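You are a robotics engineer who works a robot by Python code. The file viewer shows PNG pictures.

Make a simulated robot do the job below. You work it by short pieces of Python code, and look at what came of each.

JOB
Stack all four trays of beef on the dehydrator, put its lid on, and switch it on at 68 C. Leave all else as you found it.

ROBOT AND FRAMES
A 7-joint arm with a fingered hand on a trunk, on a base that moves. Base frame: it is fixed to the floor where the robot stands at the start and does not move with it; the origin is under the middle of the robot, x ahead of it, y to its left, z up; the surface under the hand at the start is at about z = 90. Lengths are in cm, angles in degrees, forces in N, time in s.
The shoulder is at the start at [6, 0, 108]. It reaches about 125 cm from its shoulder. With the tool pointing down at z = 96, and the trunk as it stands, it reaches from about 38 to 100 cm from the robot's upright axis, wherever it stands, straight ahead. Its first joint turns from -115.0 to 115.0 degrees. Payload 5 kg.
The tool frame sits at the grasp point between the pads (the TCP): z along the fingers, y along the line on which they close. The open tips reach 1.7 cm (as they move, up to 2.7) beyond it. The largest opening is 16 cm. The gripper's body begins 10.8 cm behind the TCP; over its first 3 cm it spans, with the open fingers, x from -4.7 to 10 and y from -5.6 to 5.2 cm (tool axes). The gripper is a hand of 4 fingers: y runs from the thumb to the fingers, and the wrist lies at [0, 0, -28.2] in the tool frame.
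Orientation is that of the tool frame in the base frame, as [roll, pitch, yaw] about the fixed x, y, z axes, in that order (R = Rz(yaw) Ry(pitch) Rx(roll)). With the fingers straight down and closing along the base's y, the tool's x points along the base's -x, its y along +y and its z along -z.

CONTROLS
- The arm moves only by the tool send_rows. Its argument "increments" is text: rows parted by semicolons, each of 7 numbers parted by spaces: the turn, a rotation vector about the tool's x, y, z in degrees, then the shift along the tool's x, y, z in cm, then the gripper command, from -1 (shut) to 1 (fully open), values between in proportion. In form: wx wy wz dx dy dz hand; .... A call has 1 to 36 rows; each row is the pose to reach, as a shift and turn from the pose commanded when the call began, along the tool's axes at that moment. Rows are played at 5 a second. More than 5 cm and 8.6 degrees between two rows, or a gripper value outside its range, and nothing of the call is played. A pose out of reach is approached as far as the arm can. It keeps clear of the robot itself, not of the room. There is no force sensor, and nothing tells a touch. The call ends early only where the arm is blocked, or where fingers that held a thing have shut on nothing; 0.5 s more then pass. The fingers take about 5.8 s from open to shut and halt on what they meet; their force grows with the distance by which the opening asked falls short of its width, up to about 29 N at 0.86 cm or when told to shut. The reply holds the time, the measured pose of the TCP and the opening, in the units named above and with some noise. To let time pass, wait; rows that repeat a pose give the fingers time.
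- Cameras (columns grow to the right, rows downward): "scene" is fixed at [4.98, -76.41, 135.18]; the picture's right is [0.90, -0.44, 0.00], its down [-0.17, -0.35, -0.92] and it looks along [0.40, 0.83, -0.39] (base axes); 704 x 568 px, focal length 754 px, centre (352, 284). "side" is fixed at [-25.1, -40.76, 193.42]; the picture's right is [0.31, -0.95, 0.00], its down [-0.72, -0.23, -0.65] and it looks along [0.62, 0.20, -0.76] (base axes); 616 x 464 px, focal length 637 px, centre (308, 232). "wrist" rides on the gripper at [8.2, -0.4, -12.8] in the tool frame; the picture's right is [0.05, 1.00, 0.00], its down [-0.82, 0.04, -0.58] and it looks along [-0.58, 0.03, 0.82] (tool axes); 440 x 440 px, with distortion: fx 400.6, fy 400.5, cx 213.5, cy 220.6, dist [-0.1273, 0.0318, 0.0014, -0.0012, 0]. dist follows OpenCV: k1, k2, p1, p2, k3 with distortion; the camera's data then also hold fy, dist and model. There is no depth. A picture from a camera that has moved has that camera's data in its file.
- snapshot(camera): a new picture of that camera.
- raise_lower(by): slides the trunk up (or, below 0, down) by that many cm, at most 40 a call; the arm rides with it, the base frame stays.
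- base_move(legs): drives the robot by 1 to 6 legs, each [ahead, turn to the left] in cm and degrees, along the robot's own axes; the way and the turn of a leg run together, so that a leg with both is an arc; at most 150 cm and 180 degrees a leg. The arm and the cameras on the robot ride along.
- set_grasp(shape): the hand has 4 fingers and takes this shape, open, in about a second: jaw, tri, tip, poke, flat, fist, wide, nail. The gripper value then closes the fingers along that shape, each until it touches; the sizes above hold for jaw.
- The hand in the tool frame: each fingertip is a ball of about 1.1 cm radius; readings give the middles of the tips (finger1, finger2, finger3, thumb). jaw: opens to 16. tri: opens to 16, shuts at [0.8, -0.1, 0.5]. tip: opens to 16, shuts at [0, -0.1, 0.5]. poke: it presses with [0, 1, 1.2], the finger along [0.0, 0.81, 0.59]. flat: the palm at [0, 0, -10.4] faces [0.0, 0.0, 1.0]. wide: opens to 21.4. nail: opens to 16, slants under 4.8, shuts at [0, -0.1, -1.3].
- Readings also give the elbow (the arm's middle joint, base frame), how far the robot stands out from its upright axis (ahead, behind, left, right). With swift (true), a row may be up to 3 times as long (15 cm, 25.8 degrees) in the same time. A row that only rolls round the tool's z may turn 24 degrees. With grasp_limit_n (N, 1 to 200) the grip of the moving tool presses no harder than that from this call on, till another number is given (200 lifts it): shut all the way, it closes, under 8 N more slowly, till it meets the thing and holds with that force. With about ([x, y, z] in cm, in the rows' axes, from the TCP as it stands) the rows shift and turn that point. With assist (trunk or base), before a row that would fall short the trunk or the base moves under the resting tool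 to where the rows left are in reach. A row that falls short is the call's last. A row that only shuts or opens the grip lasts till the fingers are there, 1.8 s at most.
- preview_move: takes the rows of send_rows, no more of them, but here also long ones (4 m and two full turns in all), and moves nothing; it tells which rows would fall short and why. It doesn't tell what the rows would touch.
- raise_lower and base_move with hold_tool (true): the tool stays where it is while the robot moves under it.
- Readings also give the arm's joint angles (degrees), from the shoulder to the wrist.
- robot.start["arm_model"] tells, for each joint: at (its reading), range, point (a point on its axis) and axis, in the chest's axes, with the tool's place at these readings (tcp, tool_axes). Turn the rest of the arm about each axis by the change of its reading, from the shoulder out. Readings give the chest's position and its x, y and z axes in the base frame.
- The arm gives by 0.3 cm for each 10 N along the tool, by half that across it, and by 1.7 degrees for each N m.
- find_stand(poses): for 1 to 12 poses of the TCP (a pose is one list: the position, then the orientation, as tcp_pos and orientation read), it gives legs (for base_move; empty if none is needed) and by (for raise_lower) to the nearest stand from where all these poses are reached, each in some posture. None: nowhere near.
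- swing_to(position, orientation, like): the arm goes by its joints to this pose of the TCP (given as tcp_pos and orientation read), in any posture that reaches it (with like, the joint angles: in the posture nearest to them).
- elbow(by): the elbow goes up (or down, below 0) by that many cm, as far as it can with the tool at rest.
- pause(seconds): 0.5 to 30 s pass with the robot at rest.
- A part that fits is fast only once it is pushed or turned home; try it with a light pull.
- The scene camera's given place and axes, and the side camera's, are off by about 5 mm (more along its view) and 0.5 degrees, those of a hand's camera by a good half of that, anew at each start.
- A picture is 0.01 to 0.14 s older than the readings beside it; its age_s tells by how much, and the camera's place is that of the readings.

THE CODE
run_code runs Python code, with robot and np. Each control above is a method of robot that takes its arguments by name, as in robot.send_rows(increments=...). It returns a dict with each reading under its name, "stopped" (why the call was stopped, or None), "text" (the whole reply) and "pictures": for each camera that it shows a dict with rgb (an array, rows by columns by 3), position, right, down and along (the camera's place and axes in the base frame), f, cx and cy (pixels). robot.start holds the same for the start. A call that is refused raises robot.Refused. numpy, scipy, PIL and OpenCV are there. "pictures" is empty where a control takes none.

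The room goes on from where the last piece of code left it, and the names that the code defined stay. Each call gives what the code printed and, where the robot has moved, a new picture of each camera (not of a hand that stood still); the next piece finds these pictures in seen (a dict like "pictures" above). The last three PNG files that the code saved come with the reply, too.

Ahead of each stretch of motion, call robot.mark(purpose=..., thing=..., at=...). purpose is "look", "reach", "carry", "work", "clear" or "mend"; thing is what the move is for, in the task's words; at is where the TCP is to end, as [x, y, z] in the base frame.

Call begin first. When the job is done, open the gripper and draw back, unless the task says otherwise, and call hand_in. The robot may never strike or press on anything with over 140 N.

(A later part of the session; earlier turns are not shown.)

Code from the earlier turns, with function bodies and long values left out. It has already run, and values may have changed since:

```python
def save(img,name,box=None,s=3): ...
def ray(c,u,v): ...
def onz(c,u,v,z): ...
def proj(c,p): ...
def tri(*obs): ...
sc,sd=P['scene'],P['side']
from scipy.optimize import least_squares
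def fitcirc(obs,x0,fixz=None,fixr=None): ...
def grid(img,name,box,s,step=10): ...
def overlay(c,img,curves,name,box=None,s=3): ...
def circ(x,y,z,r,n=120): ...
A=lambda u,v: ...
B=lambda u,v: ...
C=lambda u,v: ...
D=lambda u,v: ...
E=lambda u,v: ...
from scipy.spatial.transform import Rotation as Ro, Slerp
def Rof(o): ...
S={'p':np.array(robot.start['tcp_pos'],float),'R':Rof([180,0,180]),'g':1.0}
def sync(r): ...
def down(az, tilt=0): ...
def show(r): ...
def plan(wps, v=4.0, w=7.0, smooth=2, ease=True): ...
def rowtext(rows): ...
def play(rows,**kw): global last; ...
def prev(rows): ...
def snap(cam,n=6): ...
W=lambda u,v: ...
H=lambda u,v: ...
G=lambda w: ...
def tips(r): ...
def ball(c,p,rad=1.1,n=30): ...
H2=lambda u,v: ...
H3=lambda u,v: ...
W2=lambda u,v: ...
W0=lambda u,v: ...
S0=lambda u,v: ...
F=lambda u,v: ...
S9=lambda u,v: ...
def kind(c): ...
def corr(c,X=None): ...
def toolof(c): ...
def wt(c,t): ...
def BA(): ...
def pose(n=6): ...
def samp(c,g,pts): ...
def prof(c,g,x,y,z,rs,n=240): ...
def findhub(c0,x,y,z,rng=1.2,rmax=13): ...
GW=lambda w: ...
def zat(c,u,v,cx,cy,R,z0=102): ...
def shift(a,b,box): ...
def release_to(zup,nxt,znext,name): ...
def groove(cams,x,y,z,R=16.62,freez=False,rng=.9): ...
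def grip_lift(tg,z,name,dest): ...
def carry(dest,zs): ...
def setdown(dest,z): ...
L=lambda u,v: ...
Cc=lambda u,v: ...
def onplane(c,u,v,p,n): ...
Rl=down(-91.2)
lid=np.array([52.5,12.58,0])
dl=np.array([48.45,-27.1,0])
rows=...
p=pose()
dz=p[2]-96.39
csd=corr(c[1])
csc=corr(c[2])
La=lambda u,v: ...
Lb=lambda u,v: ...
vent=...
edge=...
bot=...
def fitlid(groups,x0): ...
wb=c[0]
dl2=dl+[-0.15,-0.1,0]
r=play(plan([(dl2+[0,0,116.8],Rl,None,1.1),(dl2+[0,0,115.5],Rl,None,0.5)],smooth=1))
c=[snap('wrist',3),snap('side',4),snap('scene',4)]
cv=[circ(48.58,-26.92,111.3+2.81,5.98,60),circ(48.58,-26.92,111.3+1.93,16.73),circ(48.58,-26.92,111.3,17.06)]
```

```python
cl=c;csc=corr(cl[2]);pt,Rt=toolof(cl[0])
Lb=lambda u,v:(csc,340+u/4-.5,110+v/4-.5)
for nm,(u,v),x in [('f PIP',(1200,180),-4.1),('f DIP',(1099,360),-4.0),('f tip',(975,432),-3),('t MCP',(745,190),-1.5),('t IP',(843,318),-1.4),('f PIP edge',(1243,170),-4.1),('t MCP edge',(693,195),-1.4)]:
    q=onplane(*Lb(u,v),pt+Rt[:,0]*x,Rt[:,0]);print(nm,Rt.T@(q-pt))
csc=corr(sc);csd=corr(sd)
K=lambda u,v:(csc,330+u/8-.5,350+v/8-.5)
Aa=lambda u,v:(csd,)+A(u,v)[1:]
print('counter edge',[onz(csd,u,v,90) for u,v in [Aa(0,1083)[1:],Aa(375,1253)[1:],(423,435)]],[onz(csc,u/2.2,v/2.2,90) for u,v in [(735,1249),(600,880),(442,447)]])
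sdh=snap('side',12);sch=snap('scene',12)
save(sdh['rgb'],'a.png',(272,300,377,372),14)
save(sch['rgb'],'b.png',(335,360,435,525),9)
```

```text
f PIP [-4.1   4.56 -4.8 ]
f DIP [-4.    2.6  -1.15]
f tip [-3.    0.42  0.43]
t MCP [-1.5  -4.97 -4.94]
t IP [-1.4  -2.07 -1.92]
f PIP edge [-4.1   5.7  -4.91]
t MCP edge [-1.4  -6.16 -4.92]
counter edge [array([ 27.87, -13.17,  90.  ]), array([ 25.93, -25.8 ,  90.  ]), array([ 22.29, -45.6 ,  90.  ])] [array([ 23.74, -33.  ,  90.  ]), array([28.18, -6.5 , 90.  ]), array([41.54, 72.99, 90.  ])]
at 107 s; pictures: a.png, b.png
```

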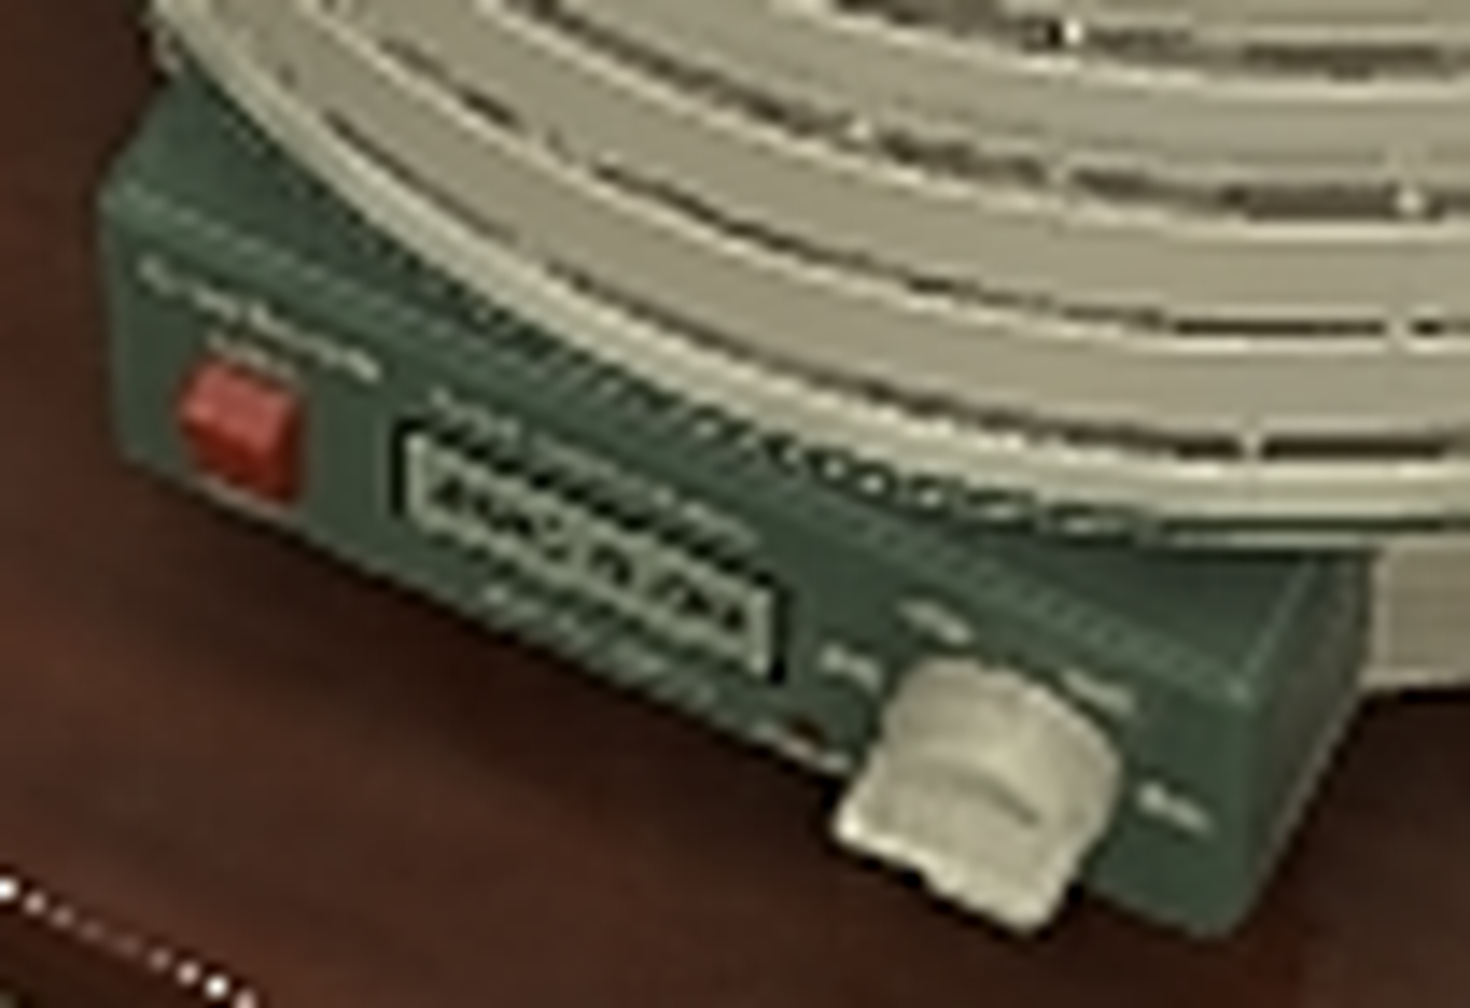

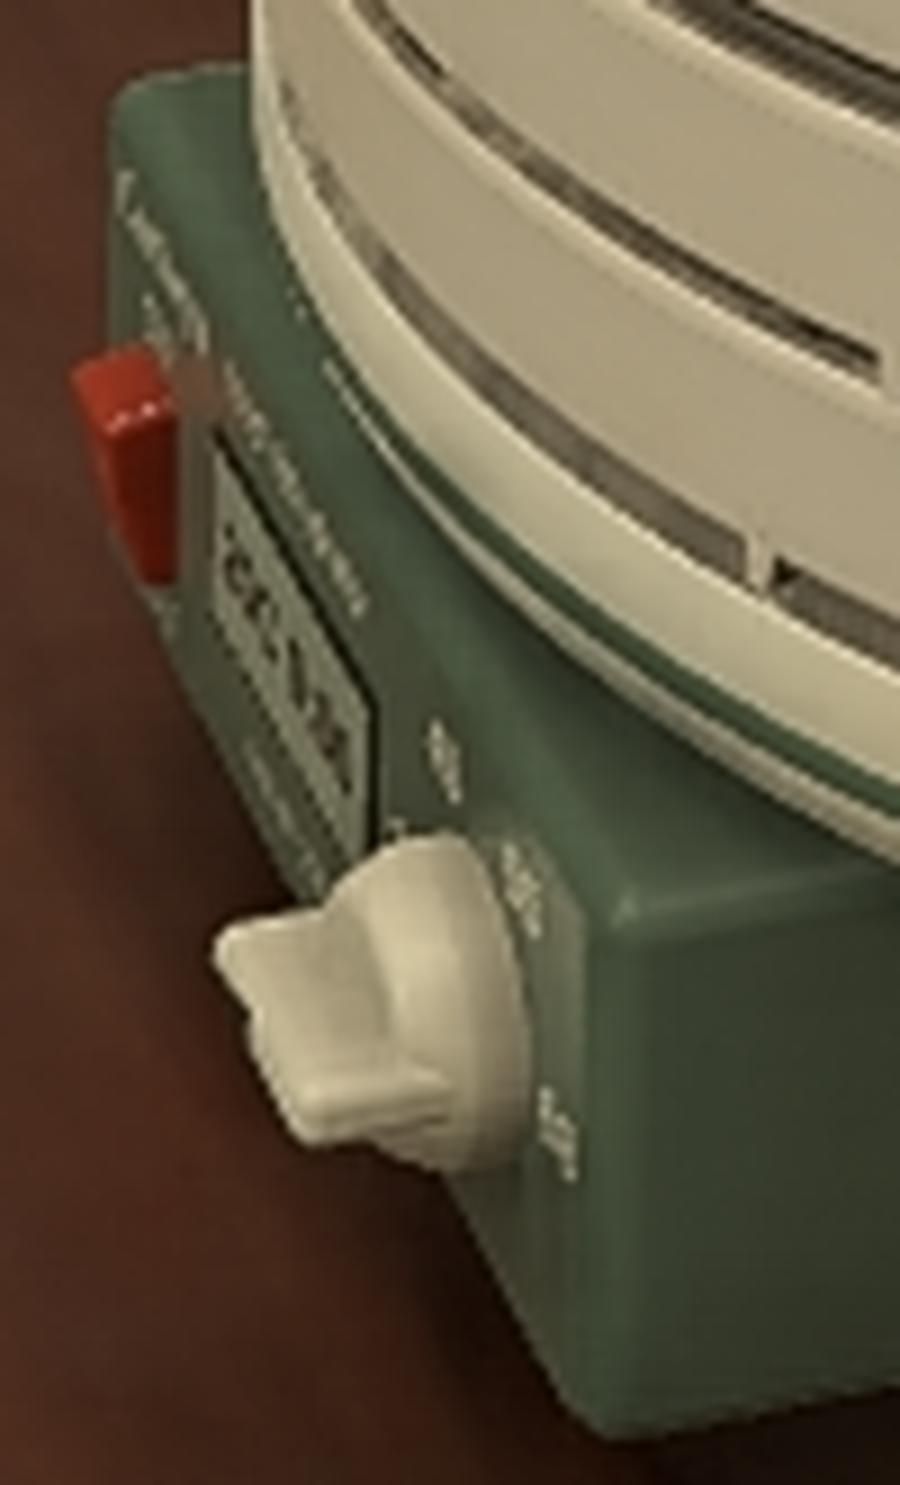

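```python
csc=corr(sch);csd=corr(sdh)
Pa=lambda u,v:(csd,272+u/14-.5,300+v/14-.5)
Pb=lambda u,v:(csc,335+u/9-.5,360+v/9-.5)
pp={}
for nm,a,b in [('lab2',(935,620),(443,760)),('lab3',(1097,695),(522,890)),('lab4',(1172,808),(558,1135)),('dispTL',(405,422),(218,432)),('dispTR',(783,578),(375,705)),('swTL',(183,405),(76,372)),('swTR',(268,440),(108,428)),('swBR',(285,497),(150,580)),('swTRback',(298,398),(172,402)),('ridgeL',(845,828),(222,952)),('ridgeR',(1025,912),(305,1120)),('cornerTR',(1240,692),(625,908)),('cornerBR',(1215,935),(610,1438))]:
    pp[nm]=tri(Pa(*a),Pb(*b));print(nm,pp[nm])
Q=np.array([pp[k][0] for k in ['lab2','lab3','lab4','dispTL','dispTR','swTRback']])
k=np.polyfit(Q[:,1],Q[:,0],1);print('panel az',-np.degrees(np.arctan(k[0])))
azp=-np.degrees(np.arctan(k[0]));nz=np.array([np.cos(np.radians(azp)),np.sin(np.radians(azp)),0]);lf=np.array([-nz[1],nz[0],0]);up=np.array([0,0,1.])
p0=Q.mean(0)
print('lab1',onplane(*Pa(850,665),p0,nz))
kt=(pp['ridgeL'][0]+pp['ridgeR'][0])/2;print('knob tip',kt,(p0-kt)@nz)
kc=kt+((p0-kt)@nz)*nz
for nm,q in [('lab1',onplane(*Pa(850,665),p0,nz))]+[(k_,v[0]) for k_,v in pp.items()]:
    d=q-kc;print(nm,np.array([-d@lf,d@up,-d@nz]),round(np.degrees(np.arctan2(-d@lf,d@up))))
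def Rk(a,tilt=0):
    # tool z into the panel (tilted down by tilt); tool x (camera side) at clock angle a, clockwise from up
    M=Ro.from_matrix(np.c_[up,np.cross(nz,up),nz])*Ro.from_euler('z',a,degrees=True)
    return Ro.from_rotvec(lf*tilt,degrees=True)*M
def ps(p,R): return [*map(float,p),*map(float,R.as_euler('xyz',degrees=True))]
x=robot.find_stand(poses=[ps(kt,Rk(a)) for a in (-85,-30,30,85)]+[ps(kt-8*nz,Rk(-85)),ps(pp['swTR'][0]-2*nz,Rk(60))]);print(x['text'])
```

```text
lab2 (array([ 30.82, -28.07,  96.8 ]), [0.06, 0.06])
lab3 (array([ 30.45, -30.27,  96.8 ]), [0.02, 0.02])
lab4 (array([ 30.3 , -31.37,  94.84]), [0.04, 0.04])
dispTL (array([ 31.99, -20.75,  96.04]), [0.05, 0.05])
dispTR (array([ 31.2 , -25.99,  96.07]), [0.09, 0.09])
swTL (array([ 31.75, -17.79,  95.25]), [0.11, 0.11])
swTR (array([ 31.58, -19.  ,  95.26]), [0.11, 0.11])
swBR (array([ 32.05, -19.03,  93.19]), [0.09, 0.09])
swTRback (array([ 32.2 , -19.22,  95.51]), [0.06, 0.06])
ridgeL (array([ 28.7 , -27.58,  94.92]), [0.07, 0.07])
ridgeR (array([ 28.38, -30.  ,  94.72]), [0.06, 0.06])
cornerTR (array([ 30.52, -32.02,  97.71]), [0.0, 0.0])
cornerBR (array([ 30.52, -32.07,  91.73]), [0.01, 0.01])
panel az -8.981699298783433
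lab1 [ 30.99 -26.99  94.97]
knob tip [ 28.54 -28.79  94.82] 2.143290836578699
lab1 [-2.16  0.15  0.  ] -86
lab2 [-1.07  1.98  0.01] -28
lab3 [1.16 1.98 0.02] 30
lab4 [2.27 0.02 0.  ] 90
dispTL [-8.49  1.22 -0.01] -82
dispTR [-3.19  1.25 -0.05] -69
swTL [-11.37   0.43   0.69] -88
swTR [-10.14   0.44   0.67] -87
swBR [-10.19  -1.63   0.2 ] -99
swTRback [-10.03   0.69   0.02] -86
ridgeL [-1.22  0.1   2.17] -85
ridgeR [ 1.22 -0.1   2.12] 95
cornerTR [ 2.88  2.89 -0.32] 45
cornerBR [ 2.93 -3.09 -0.32] 136
legs: []
by: 20.0
at 107 s; pictures: scene, wrist, side
```

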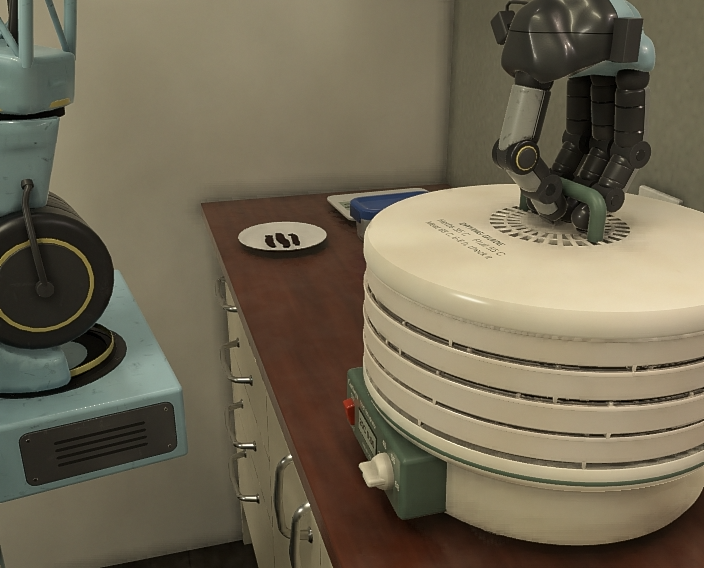

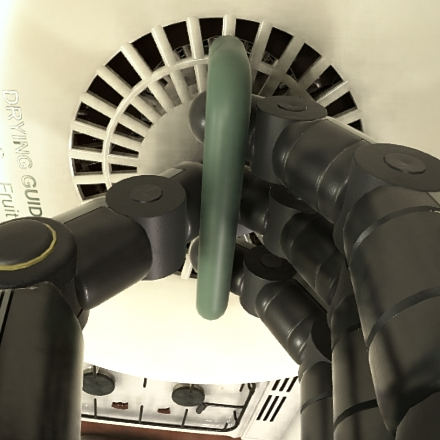

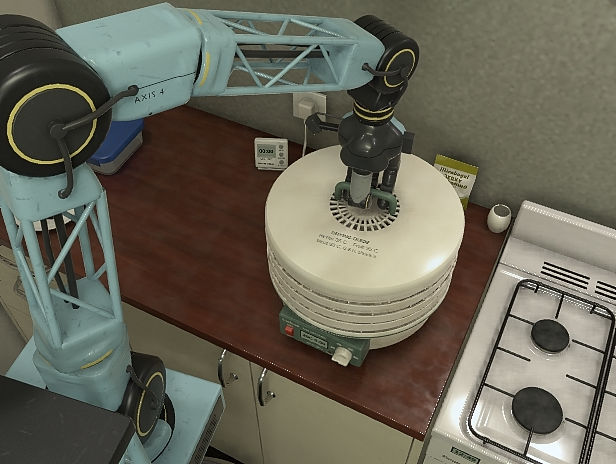

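```python
def Rp(yaw,tilt): return Ro.from_euler('z',yaw,degrees=True)*Rk(0,tilt)
print('platform',[onz(corr(sc),u/2.2,v/2.2,98) for u,v in [(398,852),(258,594),(0,940)]])
robot.mark(purpose='clear',thing='dehydrator lid',at=[36,-36,123])
play([(dl2+[0,0,116.0],Rl,-1),(dl2+[0,0,116.0],Rl,GW(1.0)),(dl2+[0,0,116.5],Rl,GW(1.8)),(dl2+[0,0,116.5],Rl,GW(4.5))]);print(last['grip_width'],last['fingertips'])
rows=plan([(dl2+[0,0,122.5],Rl,GW(4.5),1.8),([36,-37,124],down(-130),None,3.5)],smooth=2)
prev(rows)
r=play(rows)
r=robot.set_grasp(shape='poke');S['g']=1;show(r)
```

```text
platform [array([ 16.83, -13.06,  98.  ]), array([16.66, 20.68, 98.  ]), array([  0.98, -13.04,  98.  ])]
4.4 [[3.02, 3.32, 0.61], [-0.01, 3.31, 0.54], [-3.02, 3.31, 0.64], [-0.03, -3.45, 0.28]]
every row is in reach
fingertips at the last pose, as now bent (base frame): [[40.3, -36.6, 123.5], [38.4, -38.9, 123.5], [36.4, -41.2, 123.5], [33.2, -34.6, 123.6]]
stopped : None
time_s : 113.3
tcp_pos : [35.75, -36.84, 124.21]
orientation : [179.6, -0.3, 50.0]
grip_width : 0.0
fingertips : [[2.97, 1.2, -3.89], [-0.03, 1.84, -3.6], [-3.01, 1.23, -3.45], [0.03, 0.28, 0.1]]
joint angles : [-0.8, -5.3, -48.5, 105.8, -3.8, 77.3, -6.8]
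elbow : [4.55, -3.51, 157.75]
robot x, y, heading : [0.25, 0.42, -0.0]
chest position : [-0.01, 0.0, 107.95]
at 113 s; pictures: scene, wrist, side
```

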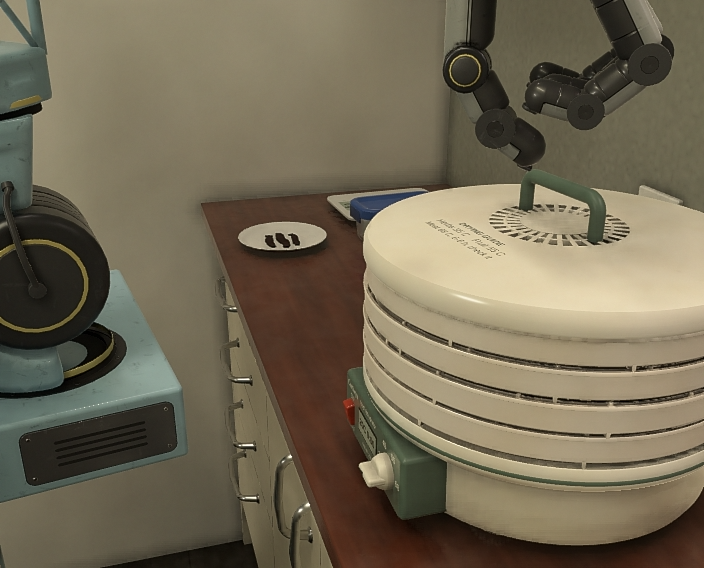

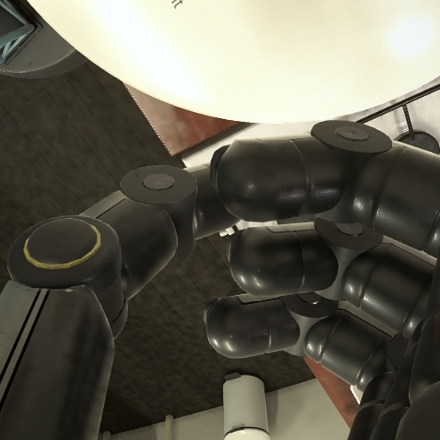

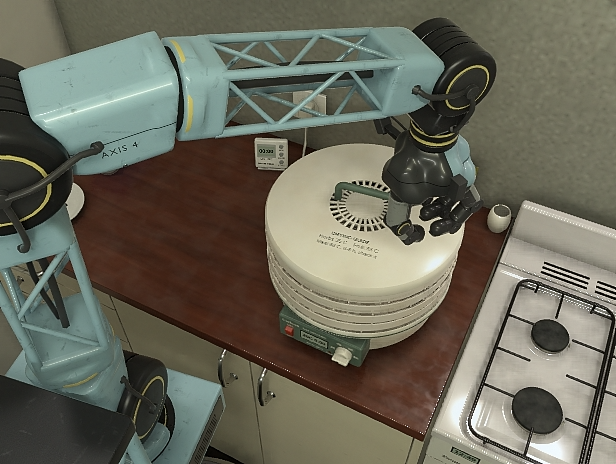

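```python
robot.mark(purpose='reach',thing='temperature knob',at=[24,-27,94.5])
r=robot.raise_lower(by=33,hold_tool=True);show(r)
pm=pose();print(pm,S['p'])
Rq=Rp(12,20)
bt=np.array([0,0.28,0.1])
def kn(right,upv,out): return kc-right*lf+upv*up-out*nz
pre=kn(-1.3,0.0,7.5)-Rq.apply(bt)
mid=Slerp([0,1],Ro.concatenate([S['R'],Rq]))(0.55)
rows=plan([([21,-35,114],mid,1),(pre+[-1,-1,4],Rq,1),(pre,Rq,1,2)],v=3.5,w=6,smooth=2)
print(pre,len(rows));prev(rows)
```

```text
stopped : None
time_s : 118.7
tcp_pos : [35.61, -36.95, 124.1]
orientation : [179.6, -0.3, 50.0]
grip_width : 0.0
fingertips : [[2.97, 1.43, -4.02], [-0.02, 1.42, -3.89], [-3.04, 1.4, -3.89], [-0.01, -0.04, 0.43]]
joint angles : [12.6, 20.6, -44.1, 129.7, 24.2, 37.4, -34.4]
elbow : [25.54, -7.45, 186.32]
robot x, y, heading : [0.25, 0.42, -0.0]
chest position : [-0.07, 0.06, 140.73]
[ 36.01 -36.81 124.05] [ 36. -37. 124.]
[ 23.34 -26.4   94.85] 18
every row is in reach
fingertips at the last pose, as now bent (base frame): [[20.5, -27.9, 99.1], [19.6, -28.0, 96.3], [18.6, -28.0, 93.5], [23.6, -26.3, 94.8]]
at 119 s; pictures: scene, wrist, side
```

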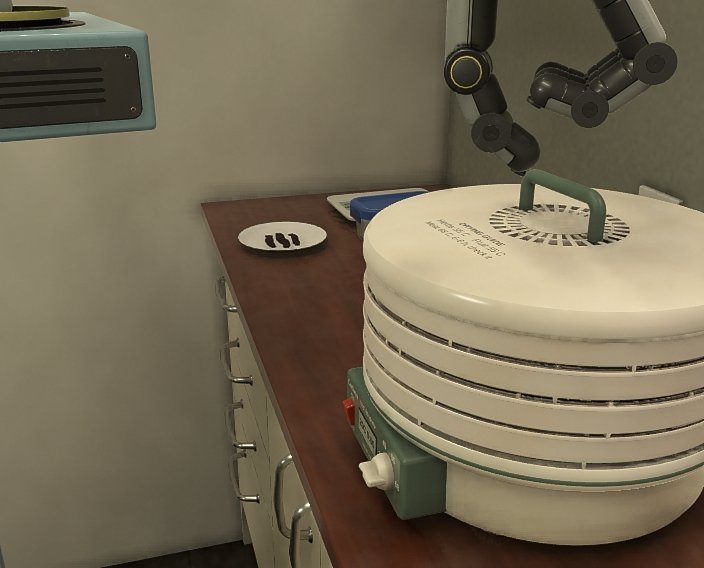

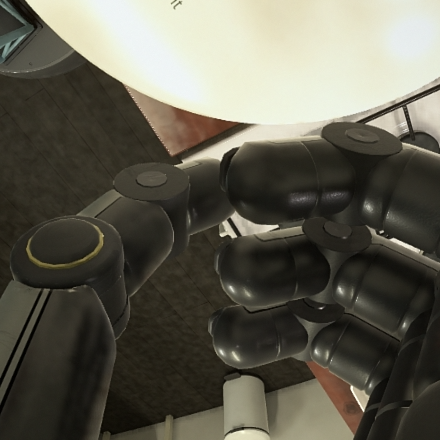

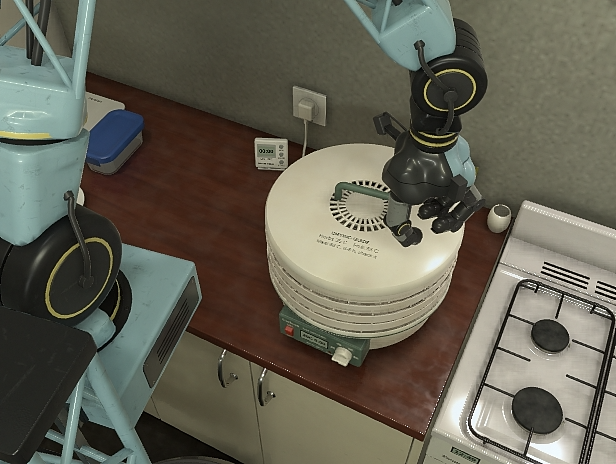

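```python
bt=np.array([0,-0.04,0.43])
pre=kn(-1.3,-0.5,7.0)-Rq.apply(bt)
rows=plan([([21,-35,114],mid,1),(pre+[-1,-1,4],Rq,1),(pre,Rq,1,2)],v=3.5,w=6,smooth=2)
r=play(rows);show(r);print(pose(),S['p'],(S['R'].inv()*Rof(r['orientation'])).as_rotvec(degrees=True))
wk=snap('wrist');sck=snap('scene');sdk=snap('side')
save(wk['rgb'],'a.png',(0,0,440,260),3.5)
T=tips(r)
overlay(corr(sck),sck['rgb'],[ball(sck,T[3],1.25)],'b.png',(230,380,440,540),6)
```

```text
stopped : None
time_s : 122.7
tcp_pos : [23.43, -26.75, 94.57]
orientation : [179.9, -70.2, 3.0]
grip_width : 0.0
fingertips : [[2.97, 1.43, -4.02], [-0.02, 1.42, -3.89], [-3.04, 1.4, -3.89], [-0.01, -0.04, 0.43]]
joint angles : [87.4, 82.2, -14.4, 131.8, 91.2, 84.2, -124.5]
elbow : [7.1, -50.0, 143.82]
robot x, y, heading : [0.25, 0.42, -0.0]
chest position : [-0.0, 0.01, 140.99]
[ 23.59 -26.65  94.65] [ 23.54 -26.81  94.47] [-0.12  0.2   0.01]
at 123 s; pictures: scene, wrist, side, a.png, b.png
```

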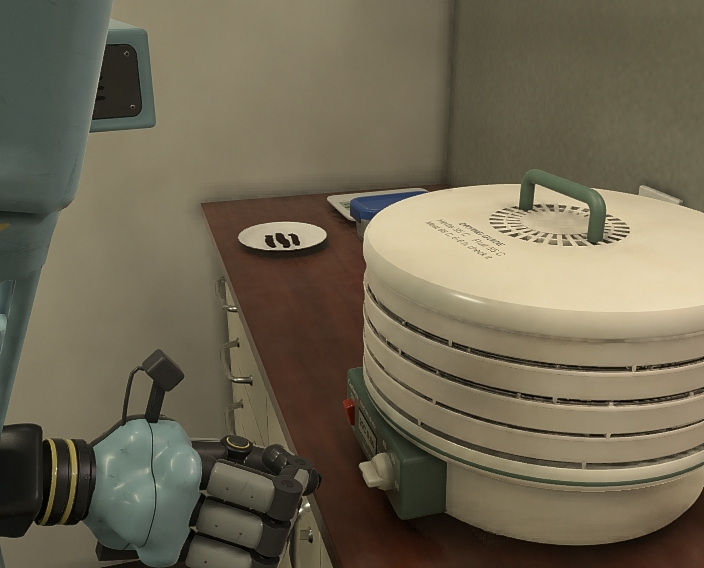

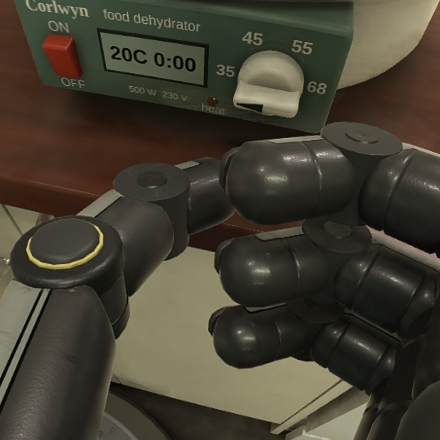

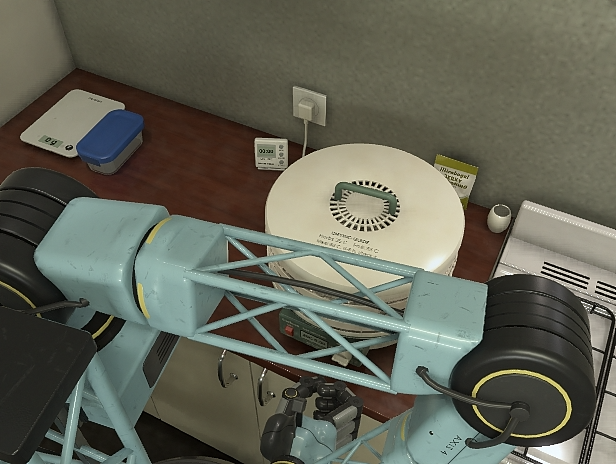

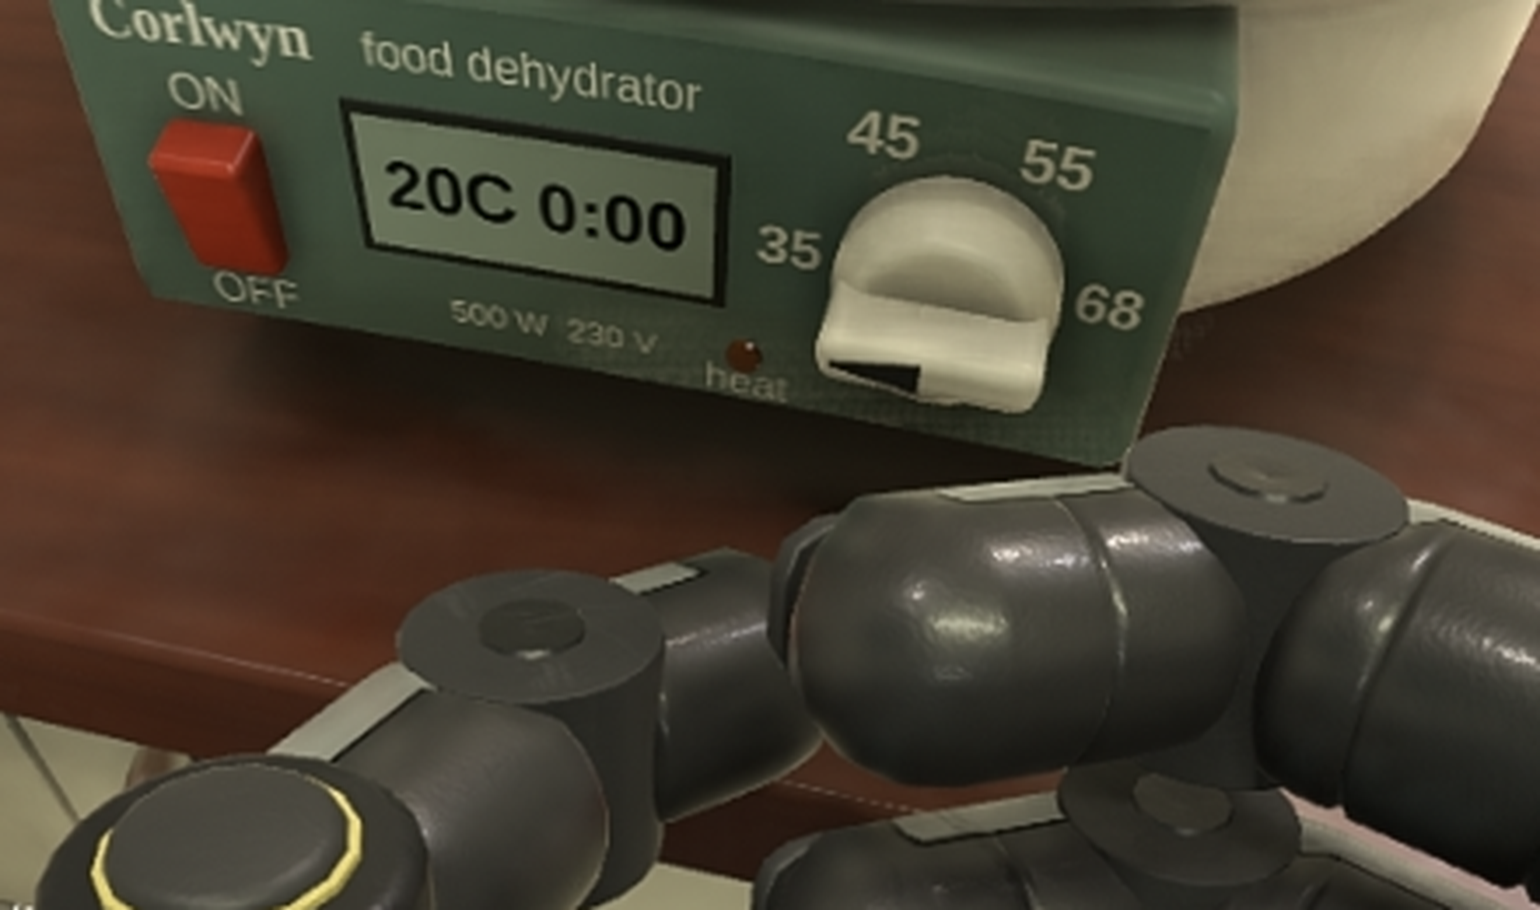

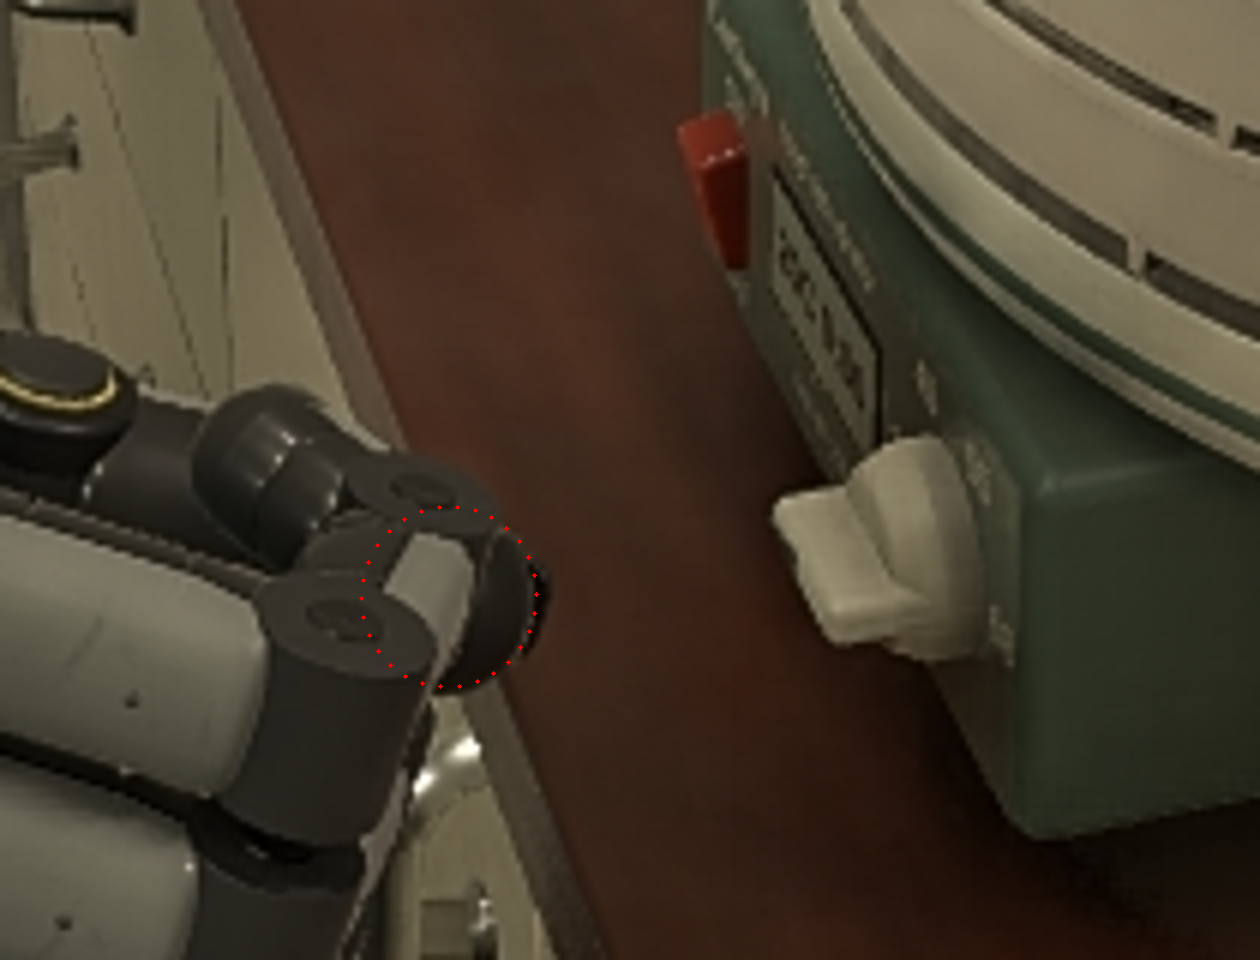

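```python
cw=corr(wk);Wk=lambda u,v:(cw,u/3.5-.5,v/3.5-.5)
csc=corr(sch);csd=corr(sdh)
def loc(q): d=q-kc;return np.array([-d@lf,d@up,-d@nz])
for nm,ob in [('35',[Wk(788,247),Pa(850,665)]),('45',[Wk(884,135),Pa(935,620),Pb(443,760)]),('55',[Wk(1058,166),Pa(1097,695),Pb(522,890)]),('68',[Wk(1109,307),Pa(1172,808),Pb(558,1135)]),('dispTL',[Wk(343,102),Pa(405,422),Pb(218,432)]),('dispTR',[Wk(728,159),Pa(783,578),Pb(375,705)]),('swTL',[Wk(152,160),Pb(76,372)]),('swTR',[Wk(240,172),Pb(108,428)]),('swBR',[Wk(280,273),Pb(150,580)]),('ptr',[Wk(829,362),Pb(214,955)]),('ridgeR',[Wk(1025,398),Pb(300,1125)])]:
    q,e=tri(*ob);print(nm,loc(q),e,'| on panel',loc(onplane(*ob[0],kc,nz)))
print('counter edge',loc(onz(cw,100/3.5,633/3.5,90)),loc(onz(cw,900/3.5,805/3.5,90)))
a=np.linspace(0,2*np.pi,40)
ring=lambda r_,o:np.array([kn(r_*np.sin(t),r_*np.cos(t),o) for t in a])
box=np.array([kn(x,y,o) for x in np.linspace(-1.35,1.35,10) for y in (-.35,.35) for o in (2.15,)])
cv=[ring(1.55,0),ring(1.4,0.85),box]
overlay(cw,wk['rgb'],cv,'a.png',(205,20,340,135),9)
overlay(corr(sck),sck['rgb'],cv,'b.png',(350,440,410,500),16)
```

```text
35 [-2.21  0.34  0.09] [0.09, 0.09] | on panel [-2.31  0.29 -0.  ]
45 [-1.11  2.05 -0.  ] [0.14, 0.05, 0.12] | on panel [-1.2   2.18 -0.  ]
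55 [1.11 2.05 0.  ] [0.15, 0.06, 0.09] | on panel [ 1.02  2.18 -0.  ]
68 [ 2.22  0.09 -0.03] [0.17, 0.06, 0.12] | on panel [ 2.11  0.28 -0.  ]
dispTL [-8.49  1.36  0.02] [0.17, 0.04, 0.14] | on panel [-8.6   1.48 -0.  ]
dispTR [-3.17  1.35 -0.03] [0.1, 0.05, 0.14] | on panel [-3.19  1.47 -0.  ]
swTL [-11.3    0.56   0.79] [0.12, 0.12] | on panel [-11.92   0.14  -0.  ]
swTR [-9.91  0.62  0.83] [0.08, 0.08] | on panel [-10.48   0.13  -0.  ]
swBR [-10.    -1.45   0.31] [0.09, 0.09] | on panel [-10.22  -1.59  -0.  ]
ptr [-1.27  0.13  2.25] [0.11, 0.11] | on panel [-1.58 -1.52 -0.  ]
ridgeR [1.26 0.01 2.16] [0.16, 0.16] | on panel [ 1.31 -1.5  -0.  ]
counter edge [-11.64  -4.82   5.13] [ 0.77 -4.82  5.17]
at 123 s; pictures: a.png, b.png
```

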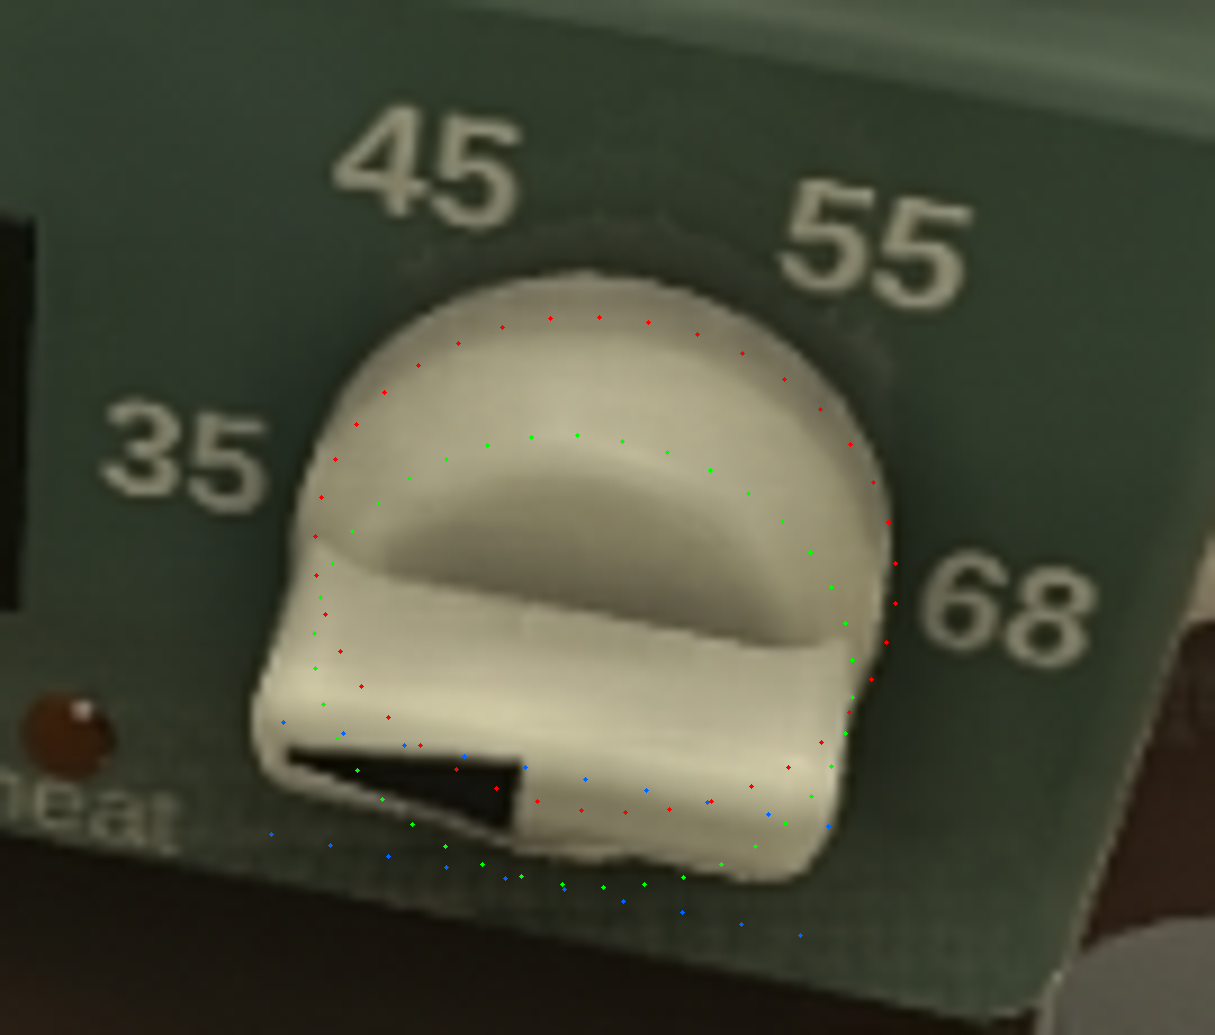

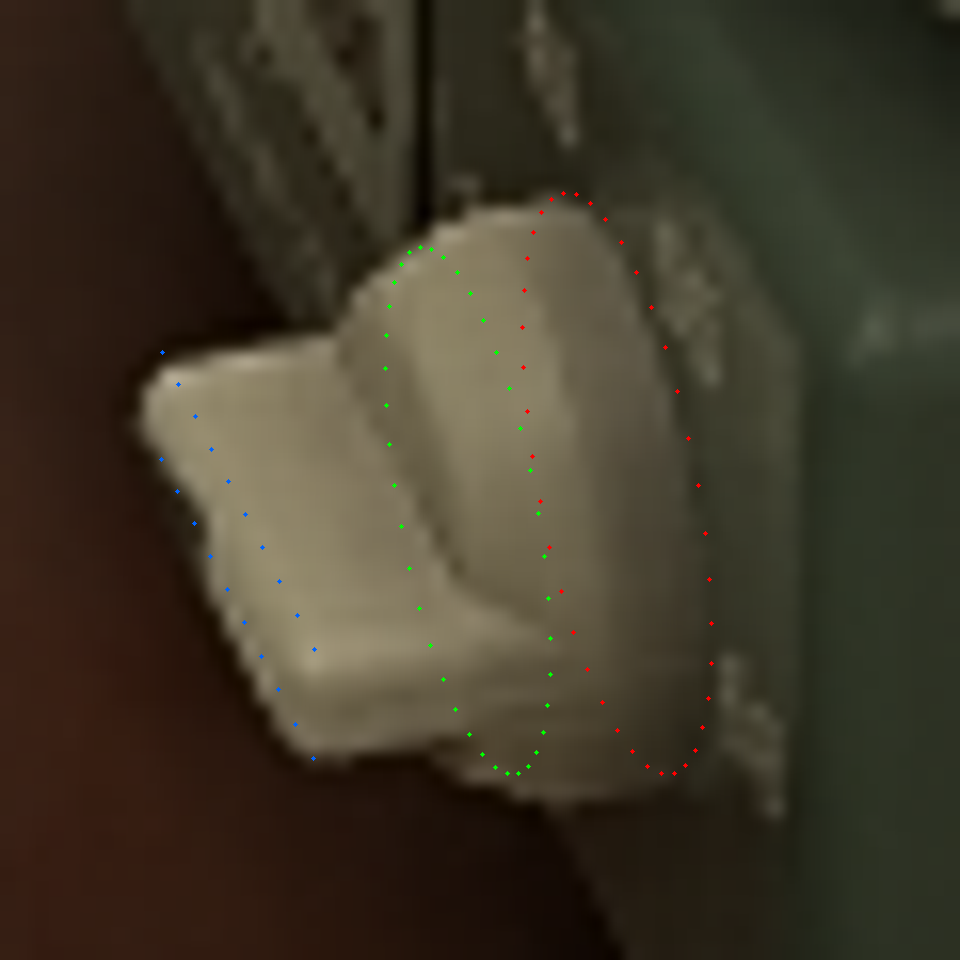

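```python
Rq=Rp(12,27)
def tp(x,y,o): return kn(x-0.03,y+0.08,o)-Rq.apply(bt)
def arc(a,o=2.5,s=1.05,h=1.61):
    t=np.radians(a);u=np.array([np.sin(t),np.cos(t)]);v=np.array([np.cos(t),-np.sin(t)]);q=s*u-h*v
    return tp(q[0],q[1],o)
robot.mark(purpose='reach',thing='temperature knob',at=list(arc(-90,h=1.95)))
r=play(plan([(arc(-90,4.2,h=2.0),Rq,1,1.0),(arc(-90,h=1.95),Rq,1,0.6)],smooth=1))
def tcp():
    return pose()+S['R'].apply([-0.16,0.12,0.03])
print('err',loc(tcp())-loc(S['p']),r['fingertips'][3])
robot.mark(purpose='work',thing='temperature knob',at=list(arc(93)))
r=play([(arc(a),Rq,1) for a in np.arange(-90,-29,10)])
def chk():
    print('err',loc(tcp())-loc(S['p']),last['fingertips'][3])
    w=snap('wrist',3);s_=snap('scene',3)
    save(w['rgb'],'a.png',(0,0,440,260),3);save(s_['rgb'],'b.png',(300,390,440,530),7)
    return w,s_
w,s_=chk()
```

```text
err [-0.06  0.02 -0.01] [-0.01, -0.04, 0.43]
err [0.07 0.08 0.16] [0.05, -0.12, 0.37]
at 126 s; pictures: scene, wrist, side, a.png, b.png
```

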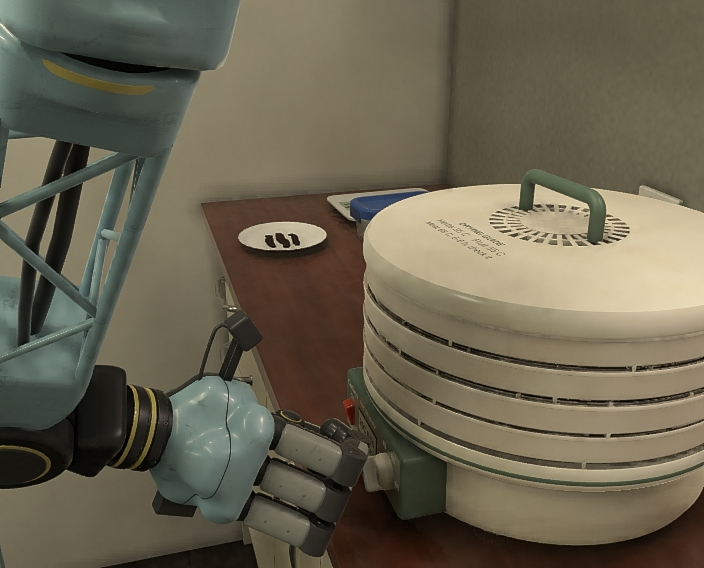

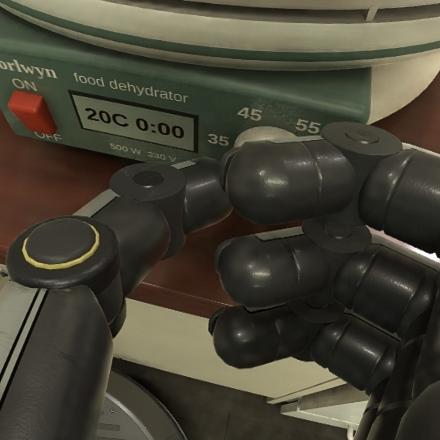

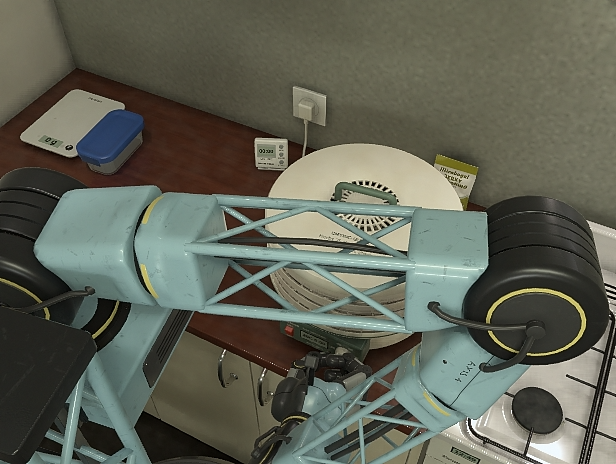

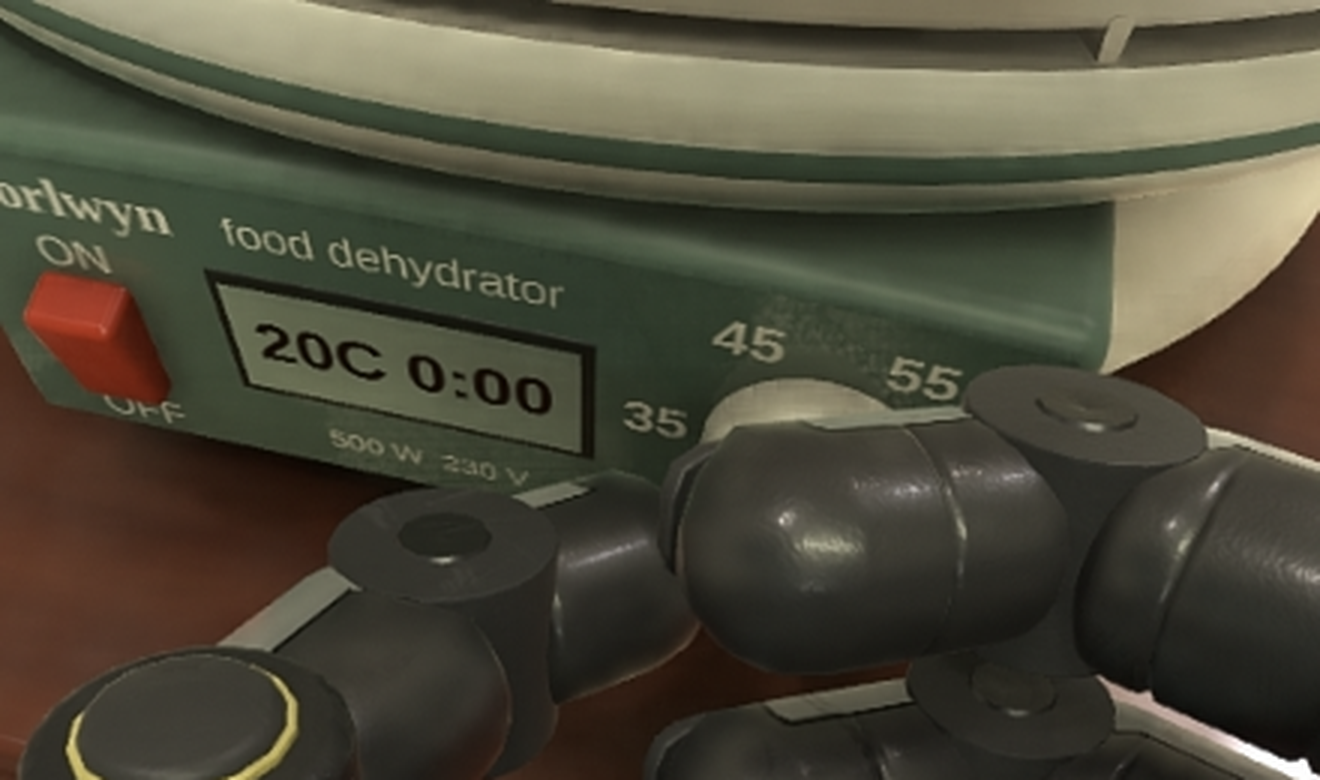

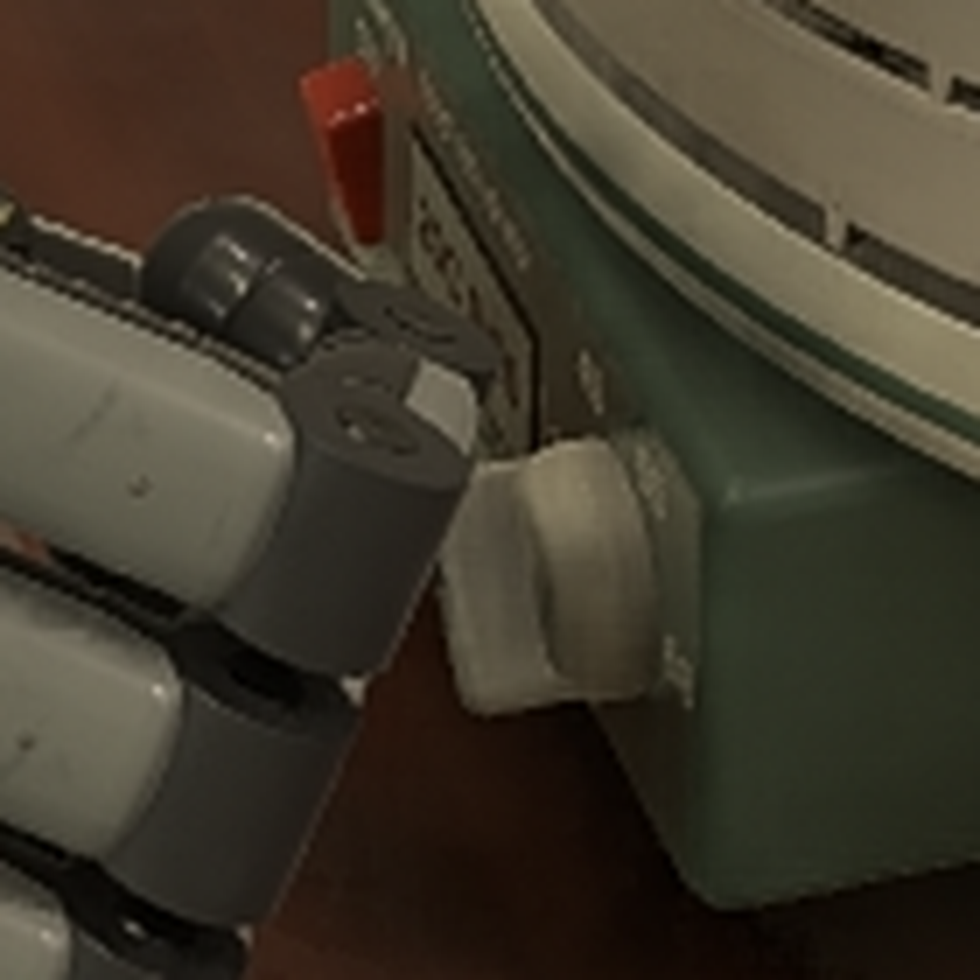

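```python
def bar(a,o=2.15):
    t=np.radians(a);u=np.array([np.sin(t),np.cos(t)]);v=np.array([np.cos(t),-np.sin(t)])
    return np.array([kn(*(x*u+y*v),o) for x in np.linspace(-1.35,1.35,12) for y in (-.33,.33)])
overlay(corr(s_),s_['rgb'],[bar(-30)],'c.png',(350,440,410,500),10)
r=play([(arc(a),Rq,1) for a in list(np.arange(-22,80,10))+[85,90,93]])
w,s_=chk()
overlay(corr(s_),s_['rgb'],[bar(90)],'b.png',(330,410,420,510),10)
```

```text
err [0.03 0.14 0.07] [0.03, 0.26, 0.38]
at 129 s; pictures: scene, wrist, side, c.png, a.png, b.png
```

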